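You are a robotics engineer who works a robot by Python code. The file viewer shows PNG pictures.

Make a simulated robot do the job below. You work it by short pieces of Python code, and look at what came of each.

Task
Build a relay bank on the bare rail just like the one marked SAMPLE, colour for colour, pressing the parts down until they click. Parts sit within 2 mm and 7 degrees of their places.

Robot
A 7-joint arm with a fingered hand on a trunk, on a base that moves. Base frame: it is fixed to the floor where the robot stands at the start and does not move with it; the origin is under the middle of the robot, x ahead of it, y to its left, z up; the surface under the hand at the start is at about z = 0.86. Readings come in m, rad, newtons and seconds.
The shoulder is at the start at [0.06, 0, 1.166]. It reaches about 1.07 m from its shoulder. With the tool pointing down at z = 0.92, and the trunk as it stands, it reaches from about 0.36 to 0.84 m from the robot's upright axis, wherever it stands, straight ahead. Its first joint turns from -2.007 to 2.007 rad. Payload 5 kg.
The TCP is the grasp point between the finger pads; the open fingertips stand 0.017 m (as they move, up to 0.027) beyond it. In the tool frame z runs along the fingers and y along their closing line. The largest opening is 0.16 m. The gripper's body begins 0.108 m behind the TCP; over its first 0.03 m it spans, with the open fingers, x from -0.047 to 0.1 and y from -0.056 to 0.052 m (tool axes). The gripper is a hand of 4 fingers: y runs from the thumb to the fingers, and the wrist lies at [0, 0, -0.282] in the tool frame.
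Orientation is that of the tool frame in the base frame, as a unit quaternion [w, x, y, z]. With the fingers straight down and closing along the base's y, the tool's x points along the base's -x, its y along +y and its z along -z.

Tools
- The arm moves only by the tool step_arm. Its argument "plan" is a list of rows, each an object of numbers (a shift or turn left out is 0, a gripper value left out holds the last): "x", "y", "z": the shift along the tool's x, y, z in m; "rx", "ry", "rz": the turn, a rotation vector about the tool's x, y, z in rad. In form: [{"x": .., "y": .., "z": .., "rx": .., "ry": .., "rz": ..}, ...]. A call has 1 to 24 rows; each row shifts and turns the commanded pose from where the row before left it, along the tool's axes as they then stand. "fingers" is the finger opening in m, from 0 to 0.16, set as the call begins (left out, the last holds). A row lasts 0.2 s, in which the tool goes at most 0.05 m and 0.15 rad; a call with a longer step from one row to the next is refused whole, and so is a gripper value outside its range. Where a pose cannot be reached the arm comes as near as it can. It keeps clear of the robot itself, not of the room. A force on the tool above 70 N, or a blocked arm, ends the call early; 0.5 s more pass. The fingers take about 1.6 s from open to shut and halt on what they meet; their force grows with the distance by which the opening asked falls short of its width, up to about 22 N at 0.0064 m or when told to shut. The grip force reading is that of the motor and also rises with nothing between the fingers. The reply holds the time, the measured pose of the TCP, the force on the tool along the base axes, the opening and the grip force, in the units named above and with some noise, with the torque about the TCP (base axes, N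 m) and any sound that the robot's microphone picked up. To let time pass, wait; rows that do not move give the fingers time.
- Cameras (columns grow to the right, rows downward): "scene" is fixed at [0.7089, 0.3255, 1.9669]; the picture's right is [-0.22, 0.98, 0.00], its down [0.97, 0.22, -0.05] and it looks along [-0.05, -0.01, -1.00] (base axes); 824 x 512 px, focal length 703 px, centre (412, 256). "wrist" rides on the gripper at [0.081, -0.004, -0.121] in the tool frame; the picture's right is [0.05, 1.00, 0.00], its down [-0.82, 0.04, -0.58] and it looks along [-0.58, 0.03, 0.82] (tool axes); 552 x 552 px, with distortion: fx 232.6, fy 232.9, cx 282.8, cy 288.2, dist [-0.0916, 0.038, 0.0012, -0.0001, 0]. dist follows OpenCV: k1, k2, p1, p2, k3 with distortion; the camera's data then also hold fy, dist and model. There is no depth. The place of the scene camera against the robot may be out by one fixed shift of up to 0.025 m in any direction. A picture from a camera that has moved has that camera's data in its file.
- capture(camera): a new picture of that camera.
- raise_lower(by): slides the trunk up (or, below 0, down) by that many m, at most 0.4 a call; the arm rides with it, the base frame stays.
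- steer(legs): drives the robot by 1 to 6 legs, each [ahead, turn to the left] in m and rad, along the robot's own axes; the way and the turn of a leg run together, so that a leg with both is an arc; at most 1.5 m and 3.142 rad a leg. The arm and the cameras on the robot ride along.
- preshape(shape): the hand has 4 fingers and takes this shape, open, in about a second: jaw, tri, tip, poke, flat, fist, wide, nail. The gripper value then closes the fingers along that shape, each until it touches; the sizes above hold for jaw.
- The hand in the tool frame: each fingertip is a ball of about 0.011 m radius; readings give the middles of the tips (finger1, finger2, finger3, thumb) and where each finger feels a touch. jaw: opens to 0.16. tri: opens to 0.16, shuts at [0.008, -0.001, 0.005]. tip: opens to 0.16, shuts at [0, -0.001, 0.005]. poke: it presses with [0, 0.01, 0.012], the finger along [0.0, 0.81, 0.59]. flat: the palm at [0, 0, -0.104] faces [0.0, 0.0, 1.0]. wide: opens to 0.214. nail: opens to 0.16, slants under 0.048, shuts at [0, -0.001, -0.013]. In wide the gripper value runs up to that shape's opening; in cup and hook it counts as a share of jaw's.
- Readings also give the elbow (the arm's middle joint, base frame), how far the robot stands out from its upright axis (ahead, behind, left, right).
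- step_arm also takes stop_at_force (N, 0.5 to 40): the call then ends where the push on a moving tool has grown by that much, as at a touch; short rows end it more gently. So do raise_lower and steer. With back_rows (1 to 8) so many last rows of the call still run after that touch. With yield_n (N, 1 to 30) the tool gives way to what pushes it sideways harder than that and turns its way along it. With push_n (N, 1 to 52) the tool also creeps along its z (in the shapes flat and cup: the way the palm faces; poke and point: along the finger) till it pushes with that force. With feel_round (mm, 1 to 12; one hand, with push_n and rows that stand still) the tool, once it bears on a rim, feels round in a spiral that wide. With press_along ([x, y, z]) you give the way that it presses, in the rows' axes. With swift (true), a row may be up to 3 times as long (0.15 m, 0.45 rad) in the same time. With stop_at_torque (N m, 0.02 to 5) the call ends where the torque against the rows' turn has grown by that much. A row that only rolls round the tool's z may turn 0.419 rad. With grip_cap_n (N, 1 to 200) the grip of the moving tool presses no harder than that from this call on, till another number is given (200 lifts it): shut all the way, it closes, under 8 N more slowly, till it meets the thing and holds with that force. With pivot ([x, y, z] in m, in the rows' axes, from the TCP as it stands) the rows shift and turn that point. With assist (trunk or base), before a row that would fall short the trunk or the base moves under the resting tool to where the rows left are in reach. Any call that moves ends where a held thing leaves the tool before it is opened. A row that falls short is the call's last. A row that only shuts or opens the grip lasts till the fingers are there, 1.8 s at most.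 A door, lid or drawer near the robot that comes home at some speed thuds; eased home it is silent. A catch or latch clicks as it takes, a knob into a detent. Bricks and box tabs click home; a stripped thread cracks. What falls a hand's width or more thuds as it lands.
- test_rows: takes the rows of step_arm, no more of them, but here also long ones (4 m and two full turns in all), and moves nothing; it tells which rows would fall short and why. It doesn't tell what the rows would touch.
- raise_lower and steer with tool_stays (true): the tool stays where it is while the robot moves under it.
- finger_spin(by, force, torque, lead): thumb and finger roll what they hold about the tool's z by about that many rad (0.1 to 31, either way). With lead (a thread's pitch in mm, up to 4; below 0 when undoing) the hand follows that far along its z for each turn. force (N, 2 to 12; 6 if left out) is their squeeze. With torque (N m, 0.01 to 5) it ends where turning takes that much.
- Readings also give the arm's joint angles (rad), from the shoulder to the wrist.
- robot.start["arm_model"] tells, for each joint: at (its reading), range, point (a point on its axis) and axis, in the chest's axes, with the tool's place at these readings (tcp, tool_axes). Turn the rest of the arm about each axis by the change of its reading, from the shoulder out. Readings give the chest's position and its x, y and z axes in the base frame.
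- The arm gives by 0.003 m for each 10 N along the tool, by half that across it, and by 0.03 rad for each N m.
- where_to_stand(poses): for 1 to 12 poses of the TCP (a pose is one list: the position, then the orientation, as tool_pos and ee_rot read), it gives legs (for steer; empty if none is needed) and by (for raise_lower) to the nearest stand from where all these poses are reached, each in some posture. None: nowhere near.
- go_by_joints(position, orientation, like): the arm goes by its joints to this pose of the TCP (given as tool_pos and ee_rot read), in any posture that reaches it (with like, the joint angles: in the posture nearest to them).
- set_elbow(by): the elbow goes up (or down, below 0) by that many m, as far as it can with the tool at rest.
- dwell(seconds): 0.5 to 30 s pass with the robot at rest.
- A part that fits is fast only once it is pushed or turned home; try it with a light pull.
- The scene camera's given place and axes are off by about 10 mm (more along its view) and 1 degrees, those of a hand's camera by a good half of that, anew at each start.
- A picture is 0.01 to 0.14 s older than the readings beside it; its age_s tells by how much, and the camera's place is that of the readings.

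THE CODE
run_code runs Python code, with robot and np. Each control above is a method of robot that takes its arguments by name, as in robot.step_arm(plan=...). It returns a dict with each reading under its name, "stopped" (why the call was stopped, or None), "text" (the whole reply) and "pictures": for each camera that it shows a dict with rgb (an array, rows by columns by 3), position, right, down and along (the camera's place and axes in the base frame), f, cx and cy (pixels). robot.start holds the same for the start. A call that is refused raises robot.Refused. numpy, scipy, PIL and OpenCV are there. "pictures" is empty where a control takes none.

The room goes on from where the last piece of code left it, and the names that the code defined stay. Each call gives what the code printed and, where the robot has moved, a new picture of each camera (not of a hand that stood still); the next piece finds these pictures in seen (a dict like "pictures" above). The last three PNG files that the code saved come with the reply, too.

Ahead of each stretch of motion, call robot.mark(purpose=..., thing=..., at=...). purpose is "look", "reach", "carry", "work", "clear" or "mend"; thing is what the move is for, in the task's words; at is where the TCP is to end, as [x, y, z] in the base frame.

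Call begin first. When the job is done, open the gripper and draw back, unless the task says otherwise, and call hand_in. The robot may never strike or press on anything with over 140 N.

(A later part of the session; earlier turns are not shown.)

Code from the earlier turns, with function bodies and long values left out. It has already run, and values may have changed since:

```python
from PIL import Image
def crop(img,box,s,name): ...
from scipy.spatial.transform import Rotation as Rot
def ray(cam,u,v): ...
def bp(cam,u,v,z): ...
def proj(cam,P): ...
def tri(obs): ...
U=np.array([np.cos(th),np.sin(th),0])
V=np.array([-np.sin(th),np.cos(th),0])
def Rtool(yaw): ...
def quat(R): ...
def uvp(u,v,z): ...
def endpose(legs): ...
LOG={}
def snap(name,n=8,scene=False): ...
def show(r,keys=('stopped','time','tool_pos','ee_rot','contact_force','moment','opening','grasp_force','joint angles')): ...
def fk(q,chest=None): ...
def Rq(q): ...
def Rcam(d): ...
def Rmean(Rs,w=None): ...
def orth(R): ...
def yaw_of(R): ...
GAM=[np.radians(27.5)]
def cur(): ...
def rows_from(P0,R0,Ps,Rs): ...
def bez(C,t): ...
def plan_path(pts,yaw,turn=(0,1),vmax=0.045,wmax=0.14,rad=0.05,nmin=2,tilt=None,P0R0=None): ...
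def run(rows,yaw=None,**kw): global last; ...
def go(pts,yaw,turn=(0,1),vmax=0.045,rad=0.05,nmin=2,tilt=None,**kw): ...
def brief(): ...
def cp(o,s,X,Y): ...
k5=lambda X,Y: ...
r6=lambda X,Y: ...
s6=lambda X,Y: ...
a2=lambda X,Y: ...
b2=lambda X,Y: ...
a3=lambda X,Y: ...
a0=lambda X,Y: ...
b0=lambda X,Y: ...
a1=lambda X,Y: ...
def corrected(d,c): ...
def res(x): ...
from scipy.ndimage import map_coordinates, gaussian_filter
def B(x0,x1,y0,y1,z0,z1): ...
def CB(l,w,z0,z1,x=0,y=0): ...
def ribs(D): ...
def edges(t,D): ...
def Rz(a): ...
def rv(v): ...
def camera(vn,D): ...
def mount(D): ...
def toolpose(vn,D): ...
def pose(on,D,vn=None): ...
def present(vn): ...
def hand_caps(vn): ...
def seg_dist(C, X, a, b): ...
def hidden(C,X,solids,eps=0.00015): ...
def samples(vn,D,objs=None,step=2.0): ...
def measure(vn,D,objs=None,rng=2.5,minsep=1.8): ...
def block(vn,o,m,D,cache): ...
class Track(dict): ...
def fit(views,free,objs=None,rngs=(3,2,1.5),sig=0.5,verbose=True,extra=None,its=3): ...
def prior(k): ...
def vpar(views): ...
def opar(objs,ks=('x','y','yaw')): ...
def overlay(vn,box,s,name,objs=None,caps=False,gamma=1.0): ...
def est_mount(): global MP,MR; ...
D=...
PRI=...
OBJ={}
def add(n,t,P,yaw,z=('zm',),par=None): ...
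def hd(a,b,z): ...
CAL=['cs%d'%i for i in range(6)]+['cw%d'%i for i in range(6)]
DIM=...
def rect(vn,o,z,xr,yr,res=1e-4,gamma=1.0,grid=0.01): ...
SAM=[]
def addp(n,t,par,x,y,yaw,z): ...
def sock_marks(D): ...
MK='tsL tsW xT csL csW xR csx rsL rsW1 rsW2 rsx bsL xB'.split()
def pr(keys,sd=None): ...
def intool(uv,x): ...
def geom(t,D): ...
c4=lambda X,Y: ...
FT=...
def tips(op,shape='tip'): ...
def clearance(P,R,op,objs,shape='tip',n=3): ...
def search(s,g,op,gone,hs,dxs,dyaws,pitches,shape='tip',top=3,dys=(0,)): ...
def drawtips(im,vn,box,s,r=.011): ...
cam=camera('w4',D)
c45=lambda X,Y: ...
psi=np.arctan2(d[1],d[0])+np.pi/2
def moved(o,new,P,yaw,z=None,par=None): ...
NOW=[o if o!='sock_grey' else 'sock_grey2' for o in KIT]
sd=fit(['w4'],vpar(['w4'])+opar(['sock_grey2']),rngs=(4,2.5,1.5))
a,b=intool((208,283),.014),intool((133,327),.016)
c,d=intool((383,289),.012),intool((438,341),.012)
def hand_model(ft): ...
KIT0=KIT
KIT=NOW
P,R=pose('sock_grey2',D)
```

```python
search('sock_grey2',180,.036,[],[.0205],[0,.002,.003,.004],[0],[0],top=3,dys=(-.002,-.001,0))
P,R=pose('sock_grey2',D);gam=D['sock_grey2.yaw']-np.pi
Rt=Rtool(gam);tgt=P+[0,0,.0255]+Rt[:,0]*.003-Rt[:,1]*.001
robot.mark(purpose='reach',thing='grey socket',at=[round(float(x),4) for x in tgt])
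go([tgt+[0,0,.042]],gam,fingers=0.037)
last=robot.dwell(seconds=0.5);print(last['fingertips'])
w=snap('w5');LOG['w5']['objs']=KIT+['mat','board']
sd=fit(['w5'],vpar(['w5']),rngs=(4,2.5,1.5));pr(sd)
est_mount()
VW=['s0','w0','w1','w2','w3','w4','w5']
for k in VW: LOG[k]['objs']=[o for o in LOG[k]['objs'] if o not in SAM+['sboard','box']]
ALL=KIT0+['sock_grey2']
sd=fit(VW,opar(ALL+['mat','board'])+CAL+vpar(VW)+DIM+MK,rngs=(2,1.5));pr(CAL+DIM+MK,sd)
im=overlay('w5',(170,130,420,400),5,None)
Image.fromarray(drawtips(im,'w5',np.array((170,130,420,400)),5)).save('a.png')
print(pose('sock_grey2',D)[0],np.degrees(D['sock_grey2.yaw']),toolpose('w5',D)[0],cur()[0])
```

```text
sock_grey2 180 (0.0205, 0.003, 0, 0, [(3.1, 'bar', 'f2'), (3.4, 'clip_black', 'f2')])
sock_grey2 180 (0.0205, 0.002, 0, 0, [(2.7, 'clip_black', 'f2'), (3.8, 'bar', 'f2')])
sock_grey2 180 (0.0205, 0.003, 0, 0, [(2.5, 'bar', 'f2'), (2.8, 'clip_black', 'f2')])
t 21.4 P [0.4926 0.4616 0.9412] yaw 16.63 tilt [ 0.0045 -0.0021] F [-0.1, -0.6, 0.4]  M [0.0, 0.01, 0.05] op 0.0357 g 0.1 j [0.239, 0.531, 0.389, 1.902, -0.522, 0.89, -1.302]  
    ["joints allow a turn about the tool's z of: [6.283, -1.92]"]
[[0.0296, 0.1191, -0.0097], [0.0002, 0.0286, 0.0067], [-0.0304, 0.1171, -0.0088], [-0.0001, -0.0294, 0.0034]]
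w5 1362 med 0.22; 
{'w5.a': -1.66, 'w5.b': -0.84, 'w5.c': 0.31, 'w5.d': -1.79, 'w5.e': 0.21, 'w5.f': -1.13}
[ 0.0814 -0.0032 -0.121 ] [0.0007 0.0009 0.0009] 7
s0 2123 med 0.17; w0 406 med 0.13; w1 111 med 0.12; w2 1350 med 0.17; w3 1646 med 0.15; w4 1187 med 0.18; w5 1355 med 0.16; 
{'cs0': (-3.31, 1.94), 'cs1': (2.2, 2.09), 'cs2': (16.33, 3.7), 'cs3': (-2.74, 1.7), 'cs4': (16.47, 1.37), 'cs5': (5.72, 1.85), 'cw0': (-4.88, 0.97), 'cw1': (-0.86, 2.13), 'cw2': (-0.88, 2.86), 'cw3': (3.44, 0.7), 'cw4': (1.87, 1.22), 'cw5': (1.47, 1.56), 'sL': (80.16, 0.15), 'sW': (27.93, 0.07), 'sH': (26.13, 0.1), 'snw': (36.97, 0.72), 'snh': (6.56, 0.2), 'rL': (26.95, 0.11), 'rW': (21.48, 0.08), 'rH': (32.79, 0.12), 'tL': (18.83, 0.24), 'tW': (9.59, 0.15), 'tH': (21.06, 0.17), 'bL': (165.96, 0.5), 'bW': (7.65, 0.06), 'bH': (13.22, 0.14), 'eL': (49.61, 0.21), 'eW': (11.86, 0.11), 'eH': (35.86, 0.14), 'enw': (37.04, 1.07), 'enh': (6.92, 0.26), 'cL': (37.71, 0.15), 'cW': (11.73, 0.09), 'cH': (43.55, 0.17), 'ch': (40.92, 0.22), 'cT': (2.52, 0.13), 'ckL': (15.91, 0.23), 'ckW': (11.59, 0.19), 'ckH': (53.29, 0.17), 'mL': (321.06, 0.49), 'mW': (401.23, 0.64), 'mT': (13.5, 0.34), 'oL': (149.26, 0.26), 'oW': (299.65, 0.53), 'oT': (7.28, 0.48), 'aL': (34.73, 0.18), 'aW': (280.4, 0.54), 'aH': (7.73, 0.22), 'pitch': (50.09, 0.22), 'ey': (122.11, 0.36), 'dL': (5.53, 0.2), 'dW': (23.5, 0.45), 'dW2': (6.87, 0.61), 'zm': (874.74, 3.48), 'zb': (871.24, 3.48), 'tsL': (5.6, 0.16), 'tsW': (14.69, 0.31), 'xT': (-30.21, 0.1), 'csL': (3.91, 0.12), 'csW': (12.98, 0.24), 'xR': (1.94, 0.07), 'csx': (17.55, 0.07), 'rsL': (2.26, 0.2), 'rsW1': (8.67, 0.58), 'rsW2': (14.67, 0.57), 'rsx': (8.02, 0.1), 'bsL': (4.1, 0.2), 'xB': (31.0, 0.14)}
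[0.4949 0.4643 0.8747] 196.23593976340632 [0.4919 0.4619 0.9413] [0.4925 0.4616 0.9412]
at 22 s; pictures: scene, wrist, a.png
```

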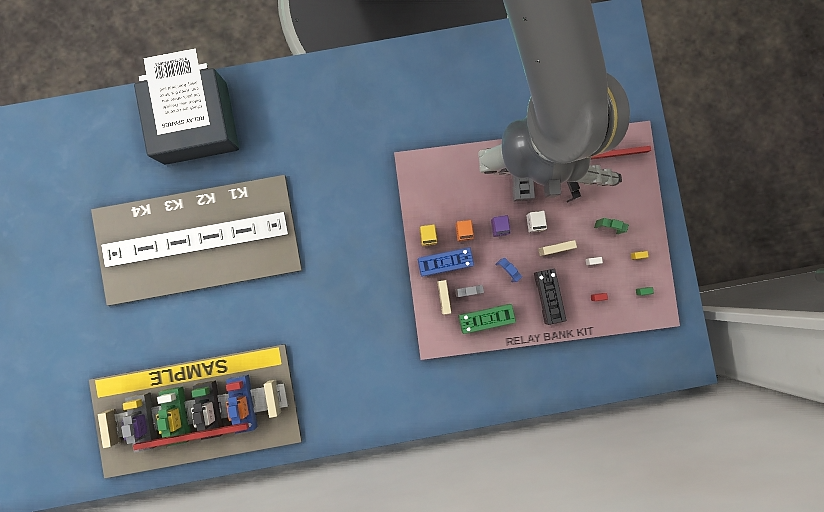

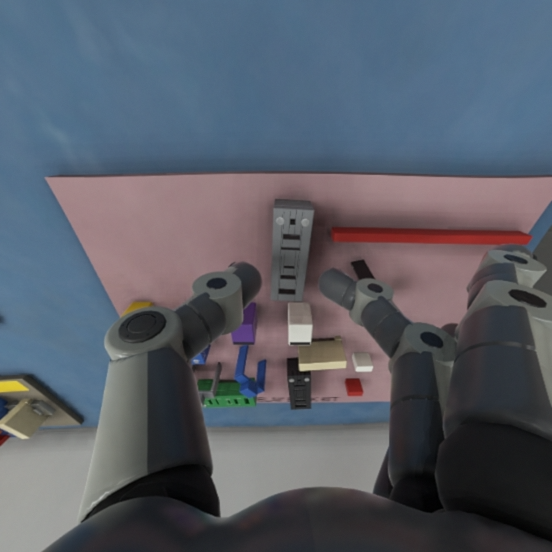

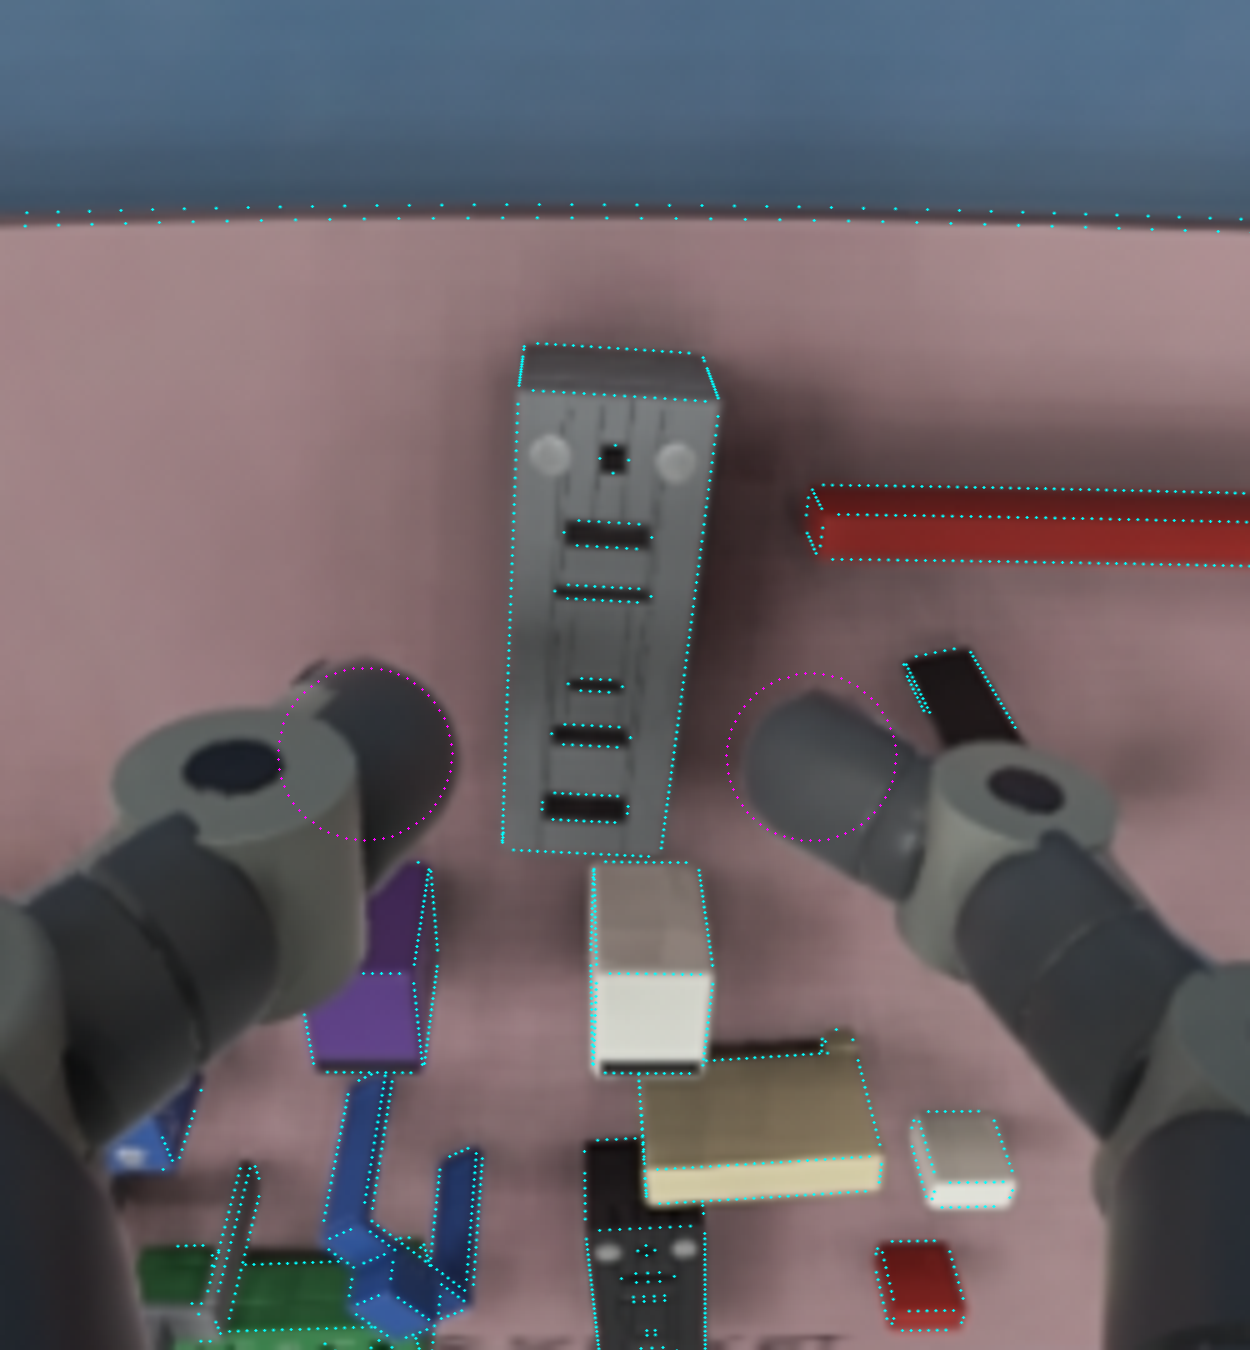

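```python
def vpose(vn):
    P,R=toolpose(vn,D);y=yaw_of(R);y+=2*np.pi*np.round((GAM[0]-y)/(2*np.pi));return P,R,y
def go(pts,yaw,turn=(0,1),vmax=0.045,rad=0.05,nmin=2,tilt=None,frm=None,**kw):
    rows,Ps,Ys=plan_path(pts,yaw,turn,vmax,rad=rad,nmin=nmin,tilt=tilt,P0R0=vpose(frm) if frm else None)
    r=run(rows,yaw,**kw);brief();return r
def near(a): return a+2*np.pi*np.round((GAM[0]-a)/(2*np.pi))
P,R=pose('sock_grey2',D);gam=near(D['sock_grey2.yaw']+np.pi)
Rt=Rtool(gam);tgt=P+[0,0,.0250]+Rt[:,0]*.003-Rt[:,1]*.001
go([tgt],gam,frm='w5',vmax=.012,stop_at_force=4)
if not last['stopped']:
    last=robot.step_arm(plan=[{}],fingers=0.0);brief();print(last['text'])
w=snap('w6')
crop(w['rgb'],(170,170,420,400),5,'a.png')
```

```text
t 24.2 P [0.4925 0.4624 0.9005] yaw 16.19 tilt [-0.0042 -0.0003] F [-0.7, -0.2, -0.1]  M [-0.01, -0.04, 0.02] op 0.0357 g 0.1 j [0.222, 0.604, 0.365, 1.913, -0.527, 0.791, -1.243]  
    ["joints allow a turn about the tool's z of: [6.109, -2.094]"]
t 25.5 P [0.4925 0.4625 0.9006] yaw 16.12 tilt [-0.0041 -0.0004] F [0.2, 0.2, 0.3] [0.05, 0.2, 0.12] M [-0.02, 0.0, -0.03] op 0.0235 g 21.8 j [0.222, 0.604, 0.365, 1.913, -0.527, 0.791, -1.243]  
    ['touch: [-, [0.0005, 0.0137, 0.0065], -, [0.0003, -0.0139, 0.0042]]', "joints allow a turn about the tool's z of: [6.109, -2.094]"]
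time: 25.5
tool_pos: [0.4927, 0.4625, 0.9004]
ee_rot: [0.0, -0.14, 0.99, 0.002]
contact_force: [0.2, 0.2, 0.3]
mean force: [0.05, 0.2, 0.12]
moment: [-0.02, 0.0, -0.03]
opening: 0.0235
grasp_force: 21.8
shape: tip
fingertips: [[0.0296, 0.1099, -0.0033], [0.0002, 0.0228, 0.0057], [-0.0301, 0.1127, -0.0065], [-0.0005, -0.023, 0.0053]]
touch: [-, [0.0005, 0.0137, 0.0065], -, [0.0003, -0.0139, 0.0042]]
joint angles: [0.222, 0.604, 0.365, 1.913, -0.527, 0.791, -1.243]
elbow: [0.2928, 0.265, 1.4622]
joints allow a turn about the tool's z of: [6.109, -2.094]
trunk travel left (down, up): [-0.775, 0.215]
robot x, y, heading: [0.0081, 0.162, 0.479]
stands out: [0.638, 0.302, 0.345, 0.345]
chest position: [0.0026, 0.1623, 1.1666]
chest axes: [[0.8869, 0.4619, -0.0001], [-0.4619, 0.8869, -0.0001], [0.0001, 0.0001, 1.0]]
at 25 s; pictures: scene, wrist, a.png
```

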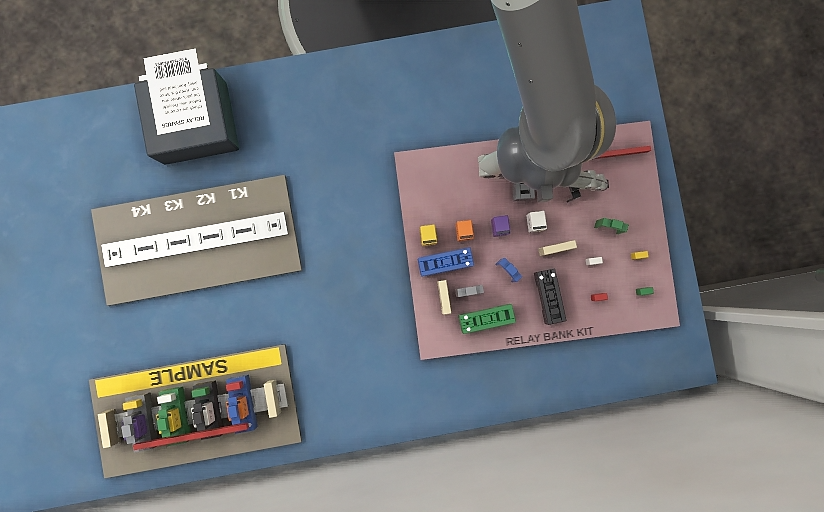

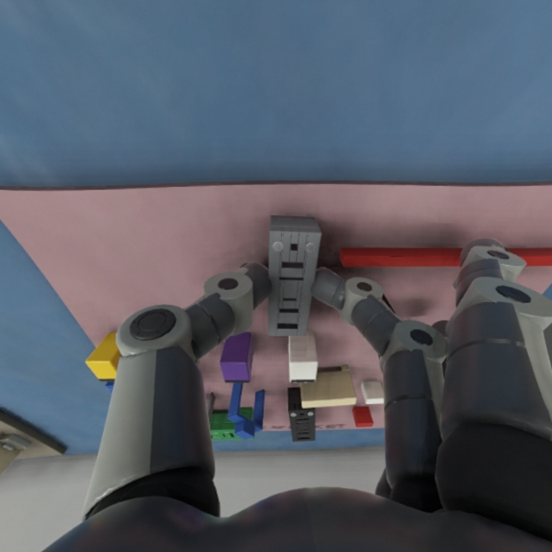

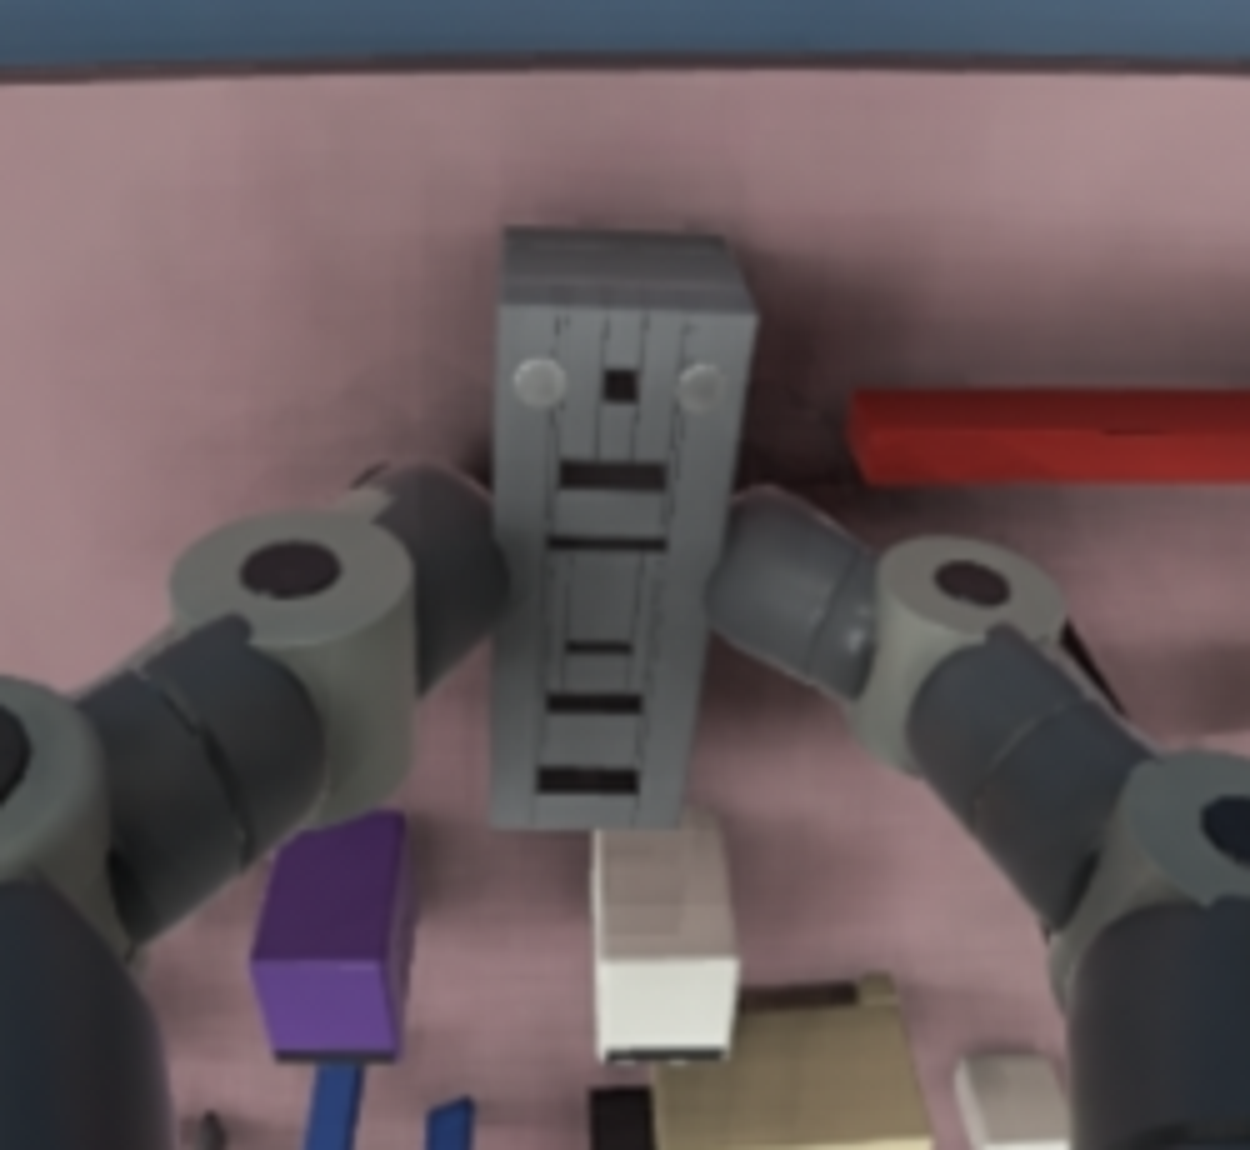

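```python
FLIP=np.diag([-1.,1,-1])
def to_hand(o,new,vn):
    """instance 'new' riding on the tool (frame: x ahead, y fingers, z up), from the world instance o at view vn"""
    Pt,Rt=toolpose(vn,D);Rt=Rt@FLIP;P,R=pose(o,D,vn);set_rel(new,OBJ[o]['t'],Rt.T@(P-Pt),Rt.T@R,'tool')
def set_rel(new,t,P,R,par):
    OBJ[new]=dict(t=t,z=None,par=par);yaw=np.arctan2(R[1,0]-R[0,1],R[0,0]+R[1,1]);e=Rot.from_matrix(Rz(-yaw)@R).as_rotvec()
    for k,v in zip(('x','y','z','yaw','rx','ry'),(*P,yaw,e[0],e[1])): D[new+'.'+k]=float(v)
P6=('x','y','z','yaw','rx','ry')
def phand(o,sd=None): print(o,{k:(round(float(D[o+'.'+k]*1e3),2) if len(k)==1 else round(float(np.degrees(D[o+'.'+k])),2)) for k in P6},'' if sd is None else [round(float(sd[o+'.'+k]*(1e3 if len(k)==1 else 57.3)),2) for k in P6 if o+'.'+k in sd])
KIT=[o for o in KIT if o!='sock_grey2']
LOG['w6']['objs']=KIT+['mat','board'];sd=fit(['w6'],vpar(['w6']),rngs=(3,1.5))
to_hand('sock_grey2','h1','w6');phand('h1');LOG['w6']['objs']+=['h1']
sd=fit(['w6'],opar(['h1'],P6),objs=['h1'],rngs=(3,2,1.5));phand('h1',sd)
def tool_for(h,Pw,Rw):
    """tool pose that brings the held part h to the world pose"""
    g=lambda k:D[h+'.'+k];Rh=Rz(g('yaw'))@rv([g('rx'),g('ry'),0]);Ph=np.array([g('x'),g('y'),g('z')])
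    Rt=Rw@Rh.T;P=Pw-Rt@Ph;Rt=Rt@FLIP;y=yaw_of(Rt);return P,y,Rot.from_matrix(Rtool(y).T@Rt).as_rotvec()
Pb,Rb=pose('board',D)
seat=Pb+Rb@[0,-.075,.0015]
Pt,y,tl=tool_for('h1',seat,Rb);y=y-2*np.pi*(y>0);print(Pt,np.degrees(y),tl)
robot.mark(purpose='carry',thing='grey socket',at=[round(float(x),4) for x in Pt])
P0=cur()[0]
go([[P0[0],P0[1],.985],[Pt[0],Pt[1],.985],Pt+[0,0,.03]],y,turn=(0.1,0.92))
last=robot.dwell(seconds=0.5);w=snap('w7');brief()
crop(w['rgb'],(100,130,552,400),3.4,'a.png')
```

```text
w6 981 med 0.22; 
h1 {'x': 3.53, 'y': 0.69, 'z': -25.18, 'yaw': -179.93, 'rx': 0.24, 'ry': -0.05} 
w6 258 med 0.14; 
h1 {'x': 3.17, 'y': 0.55, 'z': -24.06, 'yaw': -180.07, 'rx': 1.04, 'ry': -0.63} [0.13, 0.16, 0.16, 0.1, 0.36, 0.14]
[ 0.7306 -0.0679  0.8968] -157.34549823856437 [-0.0182 -0.0109  0.0001]
t 31.9 P [ 0.7313 -0.0683  0.9276] yaw -157.30 tilt [-0.0017 -0.0021] F [0.5, 0.3, 0.0]  M [-0.02, -0.01, 0.03] op 0.0235 g 22.4 j [0.693, 1.037, -0.323, 0.984, -0.089, 1.372, 0.283]  
    ['touch: [-, [0.0002, 0.0142, 0.0057], -, [0.0003, -0.0147, 0.0042]]', "joints allow a turn about the tool's z of: [3.316, -3.665]"]
t 32.4 P [ 0.7314 -0.0684  0.9272] yaw -157.30 tilt [-0.0018 -0.0016] F [0.1, -0.8, -0.9] [0.13, -0.05, -0.63] M [-0.01, 0.03, 0.0] op 0.0235 g 22.1 j [0.693, 1.035, -0.323, 0.988, -0.087, 1.368, 0.283]  
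    ['touch: [-, [-0.0004, 0.0138, 0.006], -, [-0.0002, -0.0138, 0.0037]]']
at 32 s; pictures: scene, wrist, a.png
```

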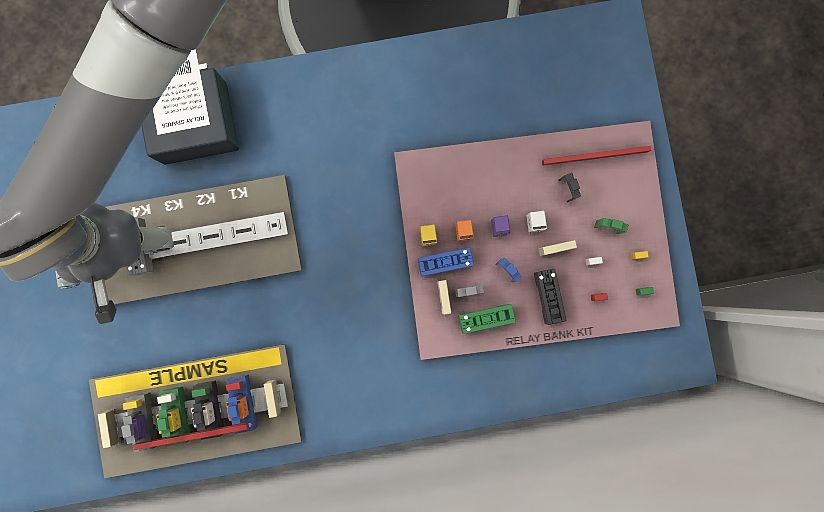

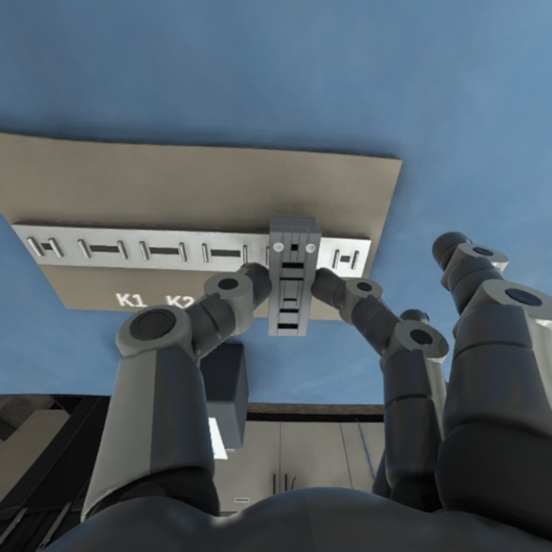

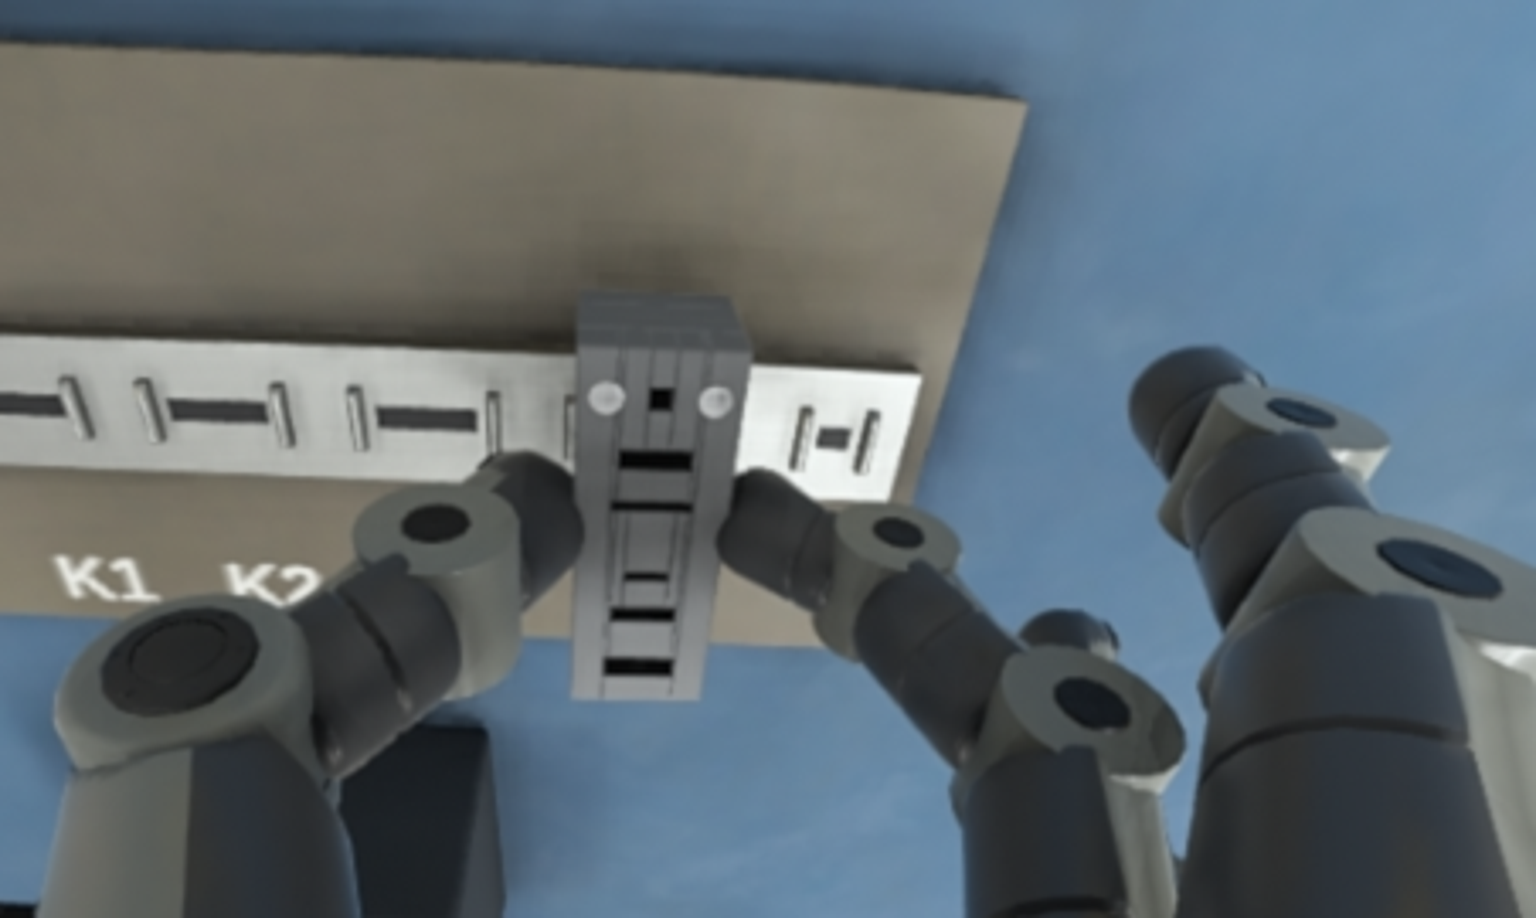

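```python
print(last['fingertips'])
def ribs(D):
    out=[]
    for y,g in [((1.5-i)*D['pitch'],D['rg']) for i in range(4)]+[(D['ey'],D['eg']),(-D['ey'],D['eg'])]:
        for s in(-1,1): out.append(CB(D['ribL'],D['ribW'],D['aH'],D['aH']+D['ribH'],0,y+s*(g+D['ribW'])/2))
    return out
D.update(rg=.029,eg=.013,ribL=.02,ribW=.003,ribH=.003)
LOG['w7']['objs']=['board','h1']
sd=fit(['w7'],opar(['board']),objs=['board'],rngs=(5,3,2))
sd=fit(['w7'],vpar(['w7']),objs=['board'],rngs=(2,1.5))
RB=['rg','eg','ribL','ribW','ribH']
VW=['s0','w0','w1','w2','w3','w4','w5','w6','w7']
sd=fit(VW,opar(ALL+['mat','board'])+opar(['h1'],P6)+CAL+vpar(VW)+DIM+MK+RB,rngs=(2,1.5));pr(CAL+RB+'zm zb oT aL aH aW ey pitch dL dW dW2'.split(),sd);phand('h1',sd)
print(pose('board',D)[0],np.degrees(D['board.yaw']));pr(vpar(['w7']))
a=overlay('w7',(130,200,390,300),6,None);b=np.array(Image.fromarray(w['rgb']).crop((130,200,390,300)).resize((1560,600),Image.BICUBIC))
Image.fromarray(np.vstack([a,b])).save('a.png')
```

```text
[[0.0296, 0.0956, 0.004], [0.0002, 0.0228, 0.0057], [-0.0303, 0.0936, 0.0054], [-0.0005, -0.023, 0.0053]]
w7 651 med 0.34; 
w7 623 med 0.38; 
s0 2227 med 0.19; w0 480 med 0.19; w1 111 med 0.12; w2 1368 med 0.17; w3 1653 med 0.16; w4 1183 med 0.17; w5 1356 med 0.15; w6 1251 med 0.18; w7 889 med 0.23; 
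{'cs0': (-3.82, 1.54), 'cs1': (1.71, 1.84), 'cs2': (17.7, 3.4), 'cs3': (-2.02, 1.67), 'cs4': (17.49, 1.32), 'cs5': (5.67, 1.39), 'cw0': (-4.16, 0.4), 'cw1': (-1.5, 1.92), 'cw2': (-1.22, 2.68), 'cw3': (3.82, 0.61), 'cw4': (2.12, 0.97), 'cw5': (1.19, 1.16), 'rg': (29.4, 0.2), 'eg': (13.17, 0.2), 'ribL': (16.99, 0.38), 'ribW': (2.66, 0.12), 'ribH': (1.88, 0.19), 'zm': (875.01, 3.28), 'zb': (871.58, 3.28), 'oT': (7.56, 0.44), 'aL': (34.87, 0.1), 'aH': (7.47, 0.13), 'aW': (278.93, 0.42), 'ey': (122.25, 0.2), 'pitch': (50.14, 0.1), 'dL': (5.74, 0.1), 'dW': (24.82, 0.91), 'dW2': (6.84, 0.78)}
h1 {'x': 2.21, 'y': 1.13, 'z': -23.92, 'yaw': -179.92, 'rx': 1.49, 'ry': -0.8} [0.47, 0.42, 3.27, 0.1, 0.3, 0.14]
[0.6975 0.0001 0.8716] 22.571956140056386
{'w7.a': 0.17, 'w7.b': 0.03, 'w7.c': -0.3, 'w7.d': 0.53, 'w7.e': 1.05, 'w7.f': -0.13}
at 32 s; pictures: a.png
```

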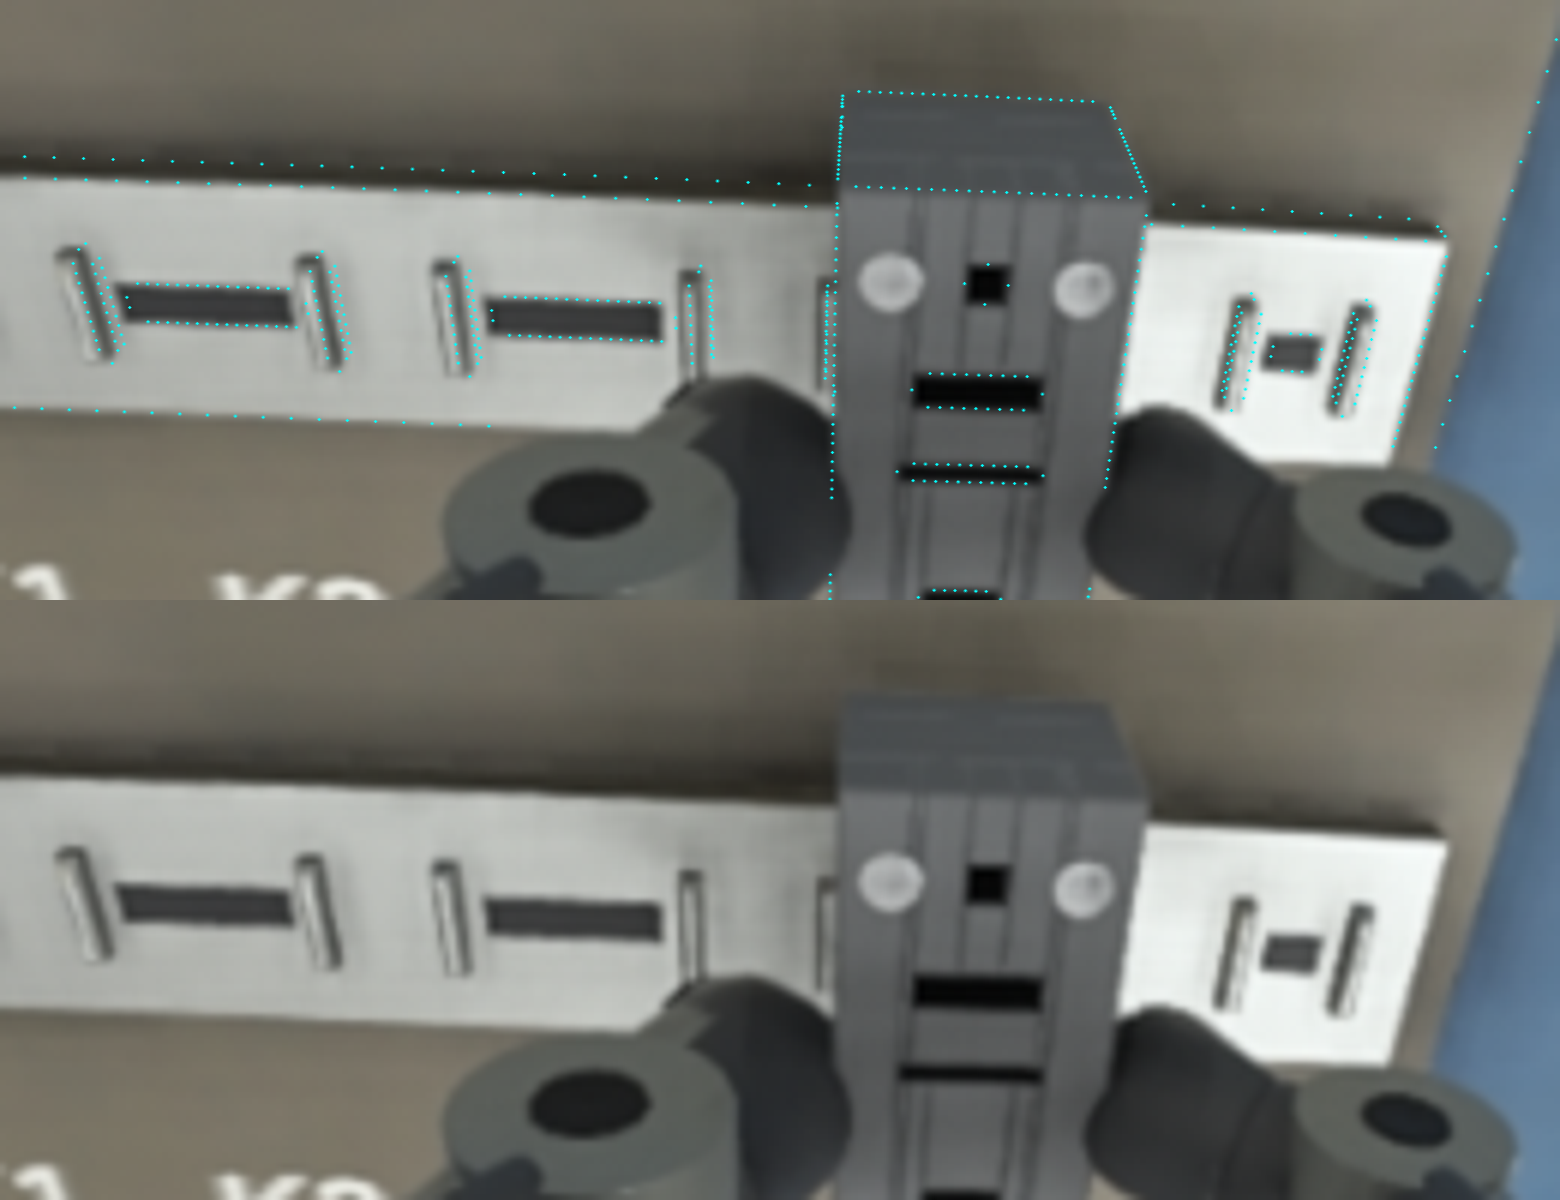

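```python
_ribs=ribs
def ribs(D): return []
for k,v in dict(aW=.28,pitch=.05,oW=.3,oL=.15,aL=.035).items(): PRI[k]=(v,.0002);D[k]=v
D['dW']=.024;D['dW2']=.008;D['ey']=.122
Pb,Rb=pose('board',D);D['board.x']+=Rb[0,1]*.001;D['board.y']+=Rb[1,1]*.001
sd=fit(['w7'],opar(['board']),objs=['board'],rngs=(3,2))
sd=fit(VW,opar(ALL+['mat','board'])+opar(['h1'],P6)+CAL+vpar(VW)+DIM+MK,rngs=(2,1.5));pr(CAL+'zm zb oT oL oW aL aH aW ey pitch dL dW dW2'.split(),sd);phand('h1',sd)
print(pose('board',D)[0],np.degrees(D['board.yaw']));pr(vpar(['w7']))
a=overlay('w7',(0,120,420,320),3.7,None)
b=rect('w7','board',D['aH'],(-.025,.025),(-.145,.145),res=1.87e-4);b=np.ascontiguousarray(np.rot90(b,1))
W_=min(a.shape[1],b.shape[1]);Image.fromarray(np.vstack([a[:,:W_],b[:,:W_]])).save('a.png')
# profile along the rail
im=rect('w7','board',D['aH'],(-.002,.002),(-.145,.145),grid=0).mean((1,2));ys=np.arange(.145,-.145,-1e-4)[:len(im)]
g=np.gradient(gaussian_filter(im,2));from scipy.signal import find_peaks
pk=find_peaks(np.abs(g),height=1.2)[0];print([(round(float(ys[i])*1e3,1),int(np.sign(g[i]))) for i in pk])
```

```text
w7 392 med 0.20; 
s0 2108 med 0.18; w0 416 med 0.13; w1 111 med 0.13; w2 1347 med 0.17; w3 1641 med 0.15; w4 1187 med 0.18; w5 1366 med 0.15; w6 1250 med 0.18; w7 641 med 0.16; 
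{'cs0': (-0.33, 1.4), 'cs1': (1.26, 1.85), 'cs2': (16.54, 3.33), 'cs3': (-2.45, 1.67), 'cs4': (15.1, 1.22), 'cs5': (4.26, 1.36), 'cw0': (-3.26, 0.36), 'cw1': (-1.66, 1.92), 'cw2': (-1.28, 2.68), 'cw3': (3.53, 0.61), 'cw4': (2.41, 0.97), 'cw5': (-0.12, 1.14), 'zm': (874.85, 3.28), 'zb': (871.5, 3.28), 'oT': (7.02, 0.47), 'oL': (149.51, 0.12), 'oW': (299.91, 0.16), 'aL': (34.83, 0.09), 'aH': (7.65, 0.12), 'aW': (280.16, 0.16), 'ey': (122.45, 0.22), 'pitch': (50.07, 0.12), 'dL': (5.74, 0.1), 'dW': (23.67, 0.3), 'dW2': (7.64, 0.41)}
h1 {'x': 2.1, 'y': 2.07, 'z': -24.06, 'yaw': -179.85, 'rx': 1.52, 'ry': -0.79} [0.47, 0.38, 3.27, 0.1, 0.3, 0.14]
[0.6979 0.0003 0.8715] 22.64161730075064
{'w7.a': 0.33, 'w7.b': -0.49, 'w7.c': 0.26, 'w7.d': 0.26, 'w7.e': 0.8, 'w7.f': -0.45}
[(140.2, 1), (135.1, 1), (132.6, -1), (129.0, 1), (126.5, -1), (119.3, 1), (116.2, -1), (113.0, 1), (95.1, 1), (92.6, -1), (89.9, 1), (87.4, -1), (63.2, 1), (60.5, -1), (57.8, 1), (45.2, -1), (43.9, 1), (42.0, -1), (39.7, 1), (37.2, -1), (13.4, 1), (11.2, 1), (9.7, -1), (7.7, 1), (-6.1, -1), (-7.4, 1), (-8.7, -1), (-10.5, 1), (-13.1, -1), (-37.0, 1), (-38.9, -1), (-40.0, 1), (-41.4, -1), (-42.7, 1), (-57.4, -1), (-58.6, 1), (-60.1, -1), (-71.6, 1), (-76.5, -1), (-77.9, 1), (-82.4, -1), (-83.8, 1), (-88.7, -1), (-99.6, 1), (-112.9, -1), (-114.7, 1), (-116.9, 1), (-118.4, -1), (-126.4, 1), (-128.9, -1), (-131.1, 1), (-133.3, 1), (-140.1, -1)]
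at 32 s; pictures: a.png
```

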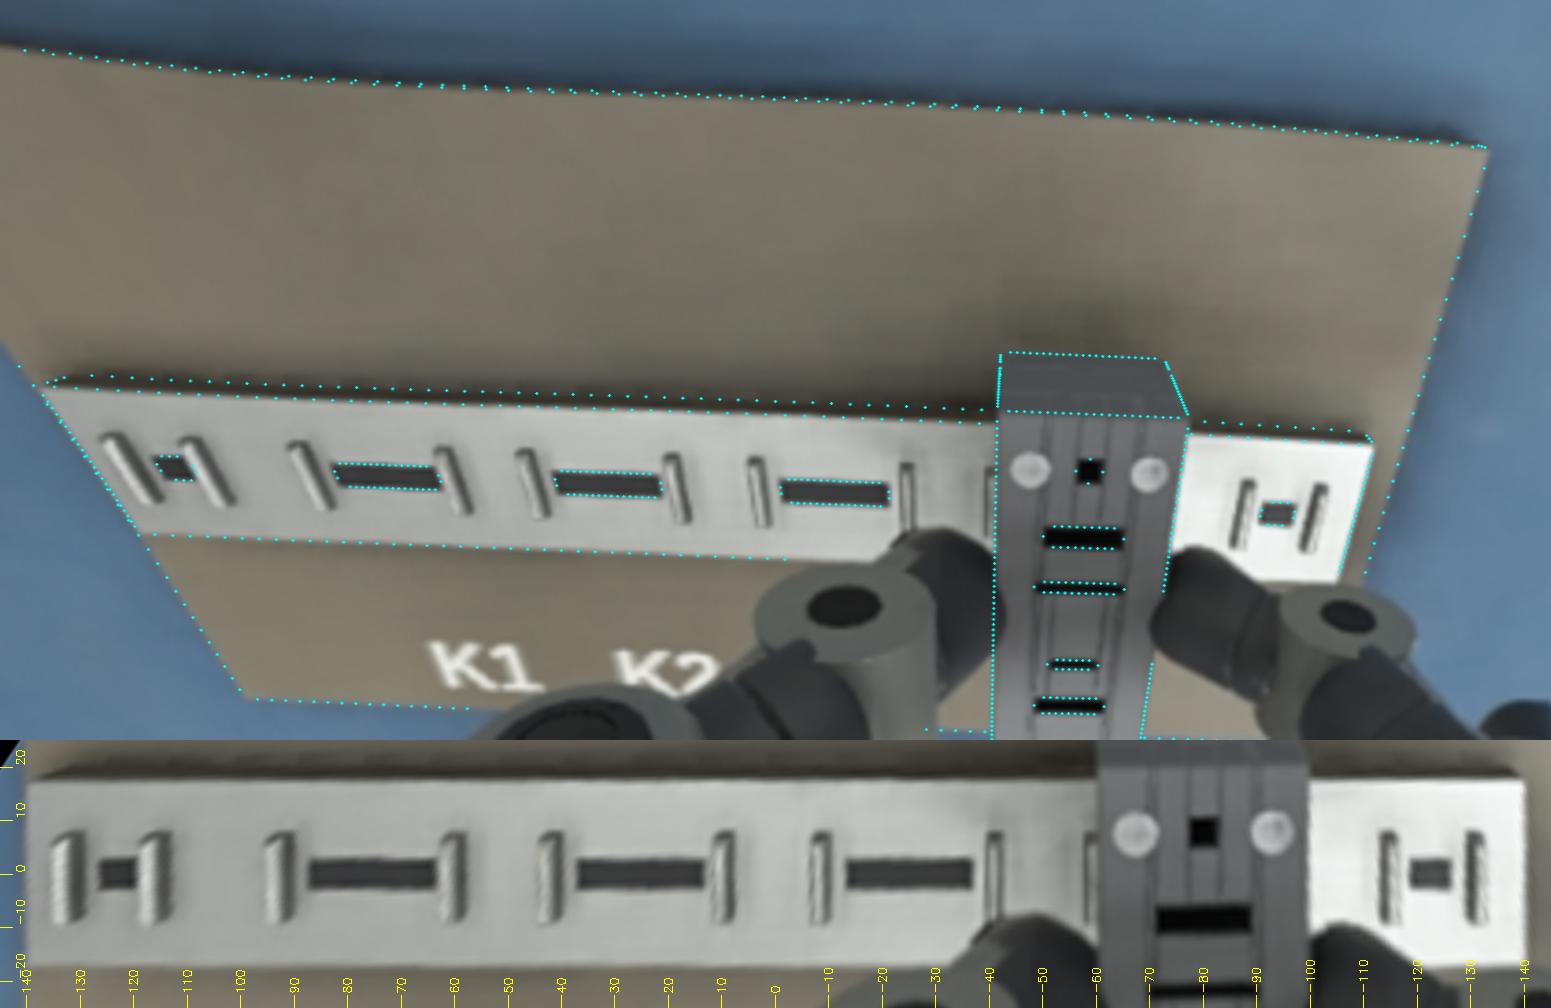

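```python
D['pitch']=.05;D['ey']=.1225;D['dW']=.024;D['dW2']=.008
def relpose(h,vn,Pw,Rw):
    P,R=pose(h,D,vn);return Rw.T@(P-Pw),Rot.from_matrix(Rw.T@R).as_rotvec()
def report(h,vn,Pw,Rw):
    d,e=relpose(h,vn,Pw,Rw);print('offset mm',np.round(d*1e3,2),'deg',np.round(np.degrees(e),2));return d,e
def settle(): 
    global last
    last=robot.dwell(seconds=0.5)
NV=[8]
def look(objs,h=None,ref=None,rngs=(3,2,1.5),hfree=P6,verbose=False):
    vn='w%d'%NV[0];NV[0]+=1;snap(vn);LOG[vn]['objs']=list(objs)+([h] if h else [])
    sd=fit([vn],vpar([vn]),objs=ref or objs,rngs=rngs,verbose=verbose)
    if h: sd=fit([vn],opar([h],hfree),objs=[h],rngs=rngs,verbose=verbose);phand(h,sd)
    print(vn,'view corr',np.round([D[k]*1e3 for k in vpar([vn])],2))
    return vn
def moveheld(h,vn,Pw,Rw,**kw):
    Pt,y,tl=tool_for(h,Pw,Rw);return go([Pt],near(y),tilt=tl,frm=vn,**kw)
Pb,Rb=pose('board',D);seat=Pb+Rb@[0,-.075,.0015]
report('h1','w7',seat,Rb)
moveheld('h1','w7',seat+[0,0,.010],Rb,vmax=.012)
settle();vn=look(['board'],'h1');report('h1',vn,seat,Rb)
overlay(vn,(150,170,420,350),5.5,'a.png');
```

```text
offset mm [ 0.32 -0.3  29.73] deg [ 1.37 -0.75  0.25]
t 33.6 P [ 0.731  -0.0666  0.9075] yaw -157.54 tilt [-0.0237 -0.0128] F [0.5, 0.7, -0.3]  M [0.0, -0.04, 0.02] op 0.0235 g 21.4 j [0.674, 1.052, -0.33, 1.012, -0.077, 1.311, 0.321]  
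    ['touch: [-, [0.0001, 0.0142, 0.0061], -, [-0.0004, -0.0141, 0.0038]]', "joints allow a turn about the tool's z of: [3.316, -3.665]"]
h1 {'x': 2.21, 'y': 2.42, 'z': -24.2, 'yaw': -179.42, 'rx': 1.46, 'ry': -1.05} [0.2, 0.23, 0.23, 0.1, 0.52, 0.17]
w8 view corr [-0.45  0.12  1.78 -0.34 -0.1  -0.12]
offset mm [-0.04  0.72  9.75] deg [ 0.   -0.2   0.37]
at 34 s; pictures: scene, wrist, a.png
```

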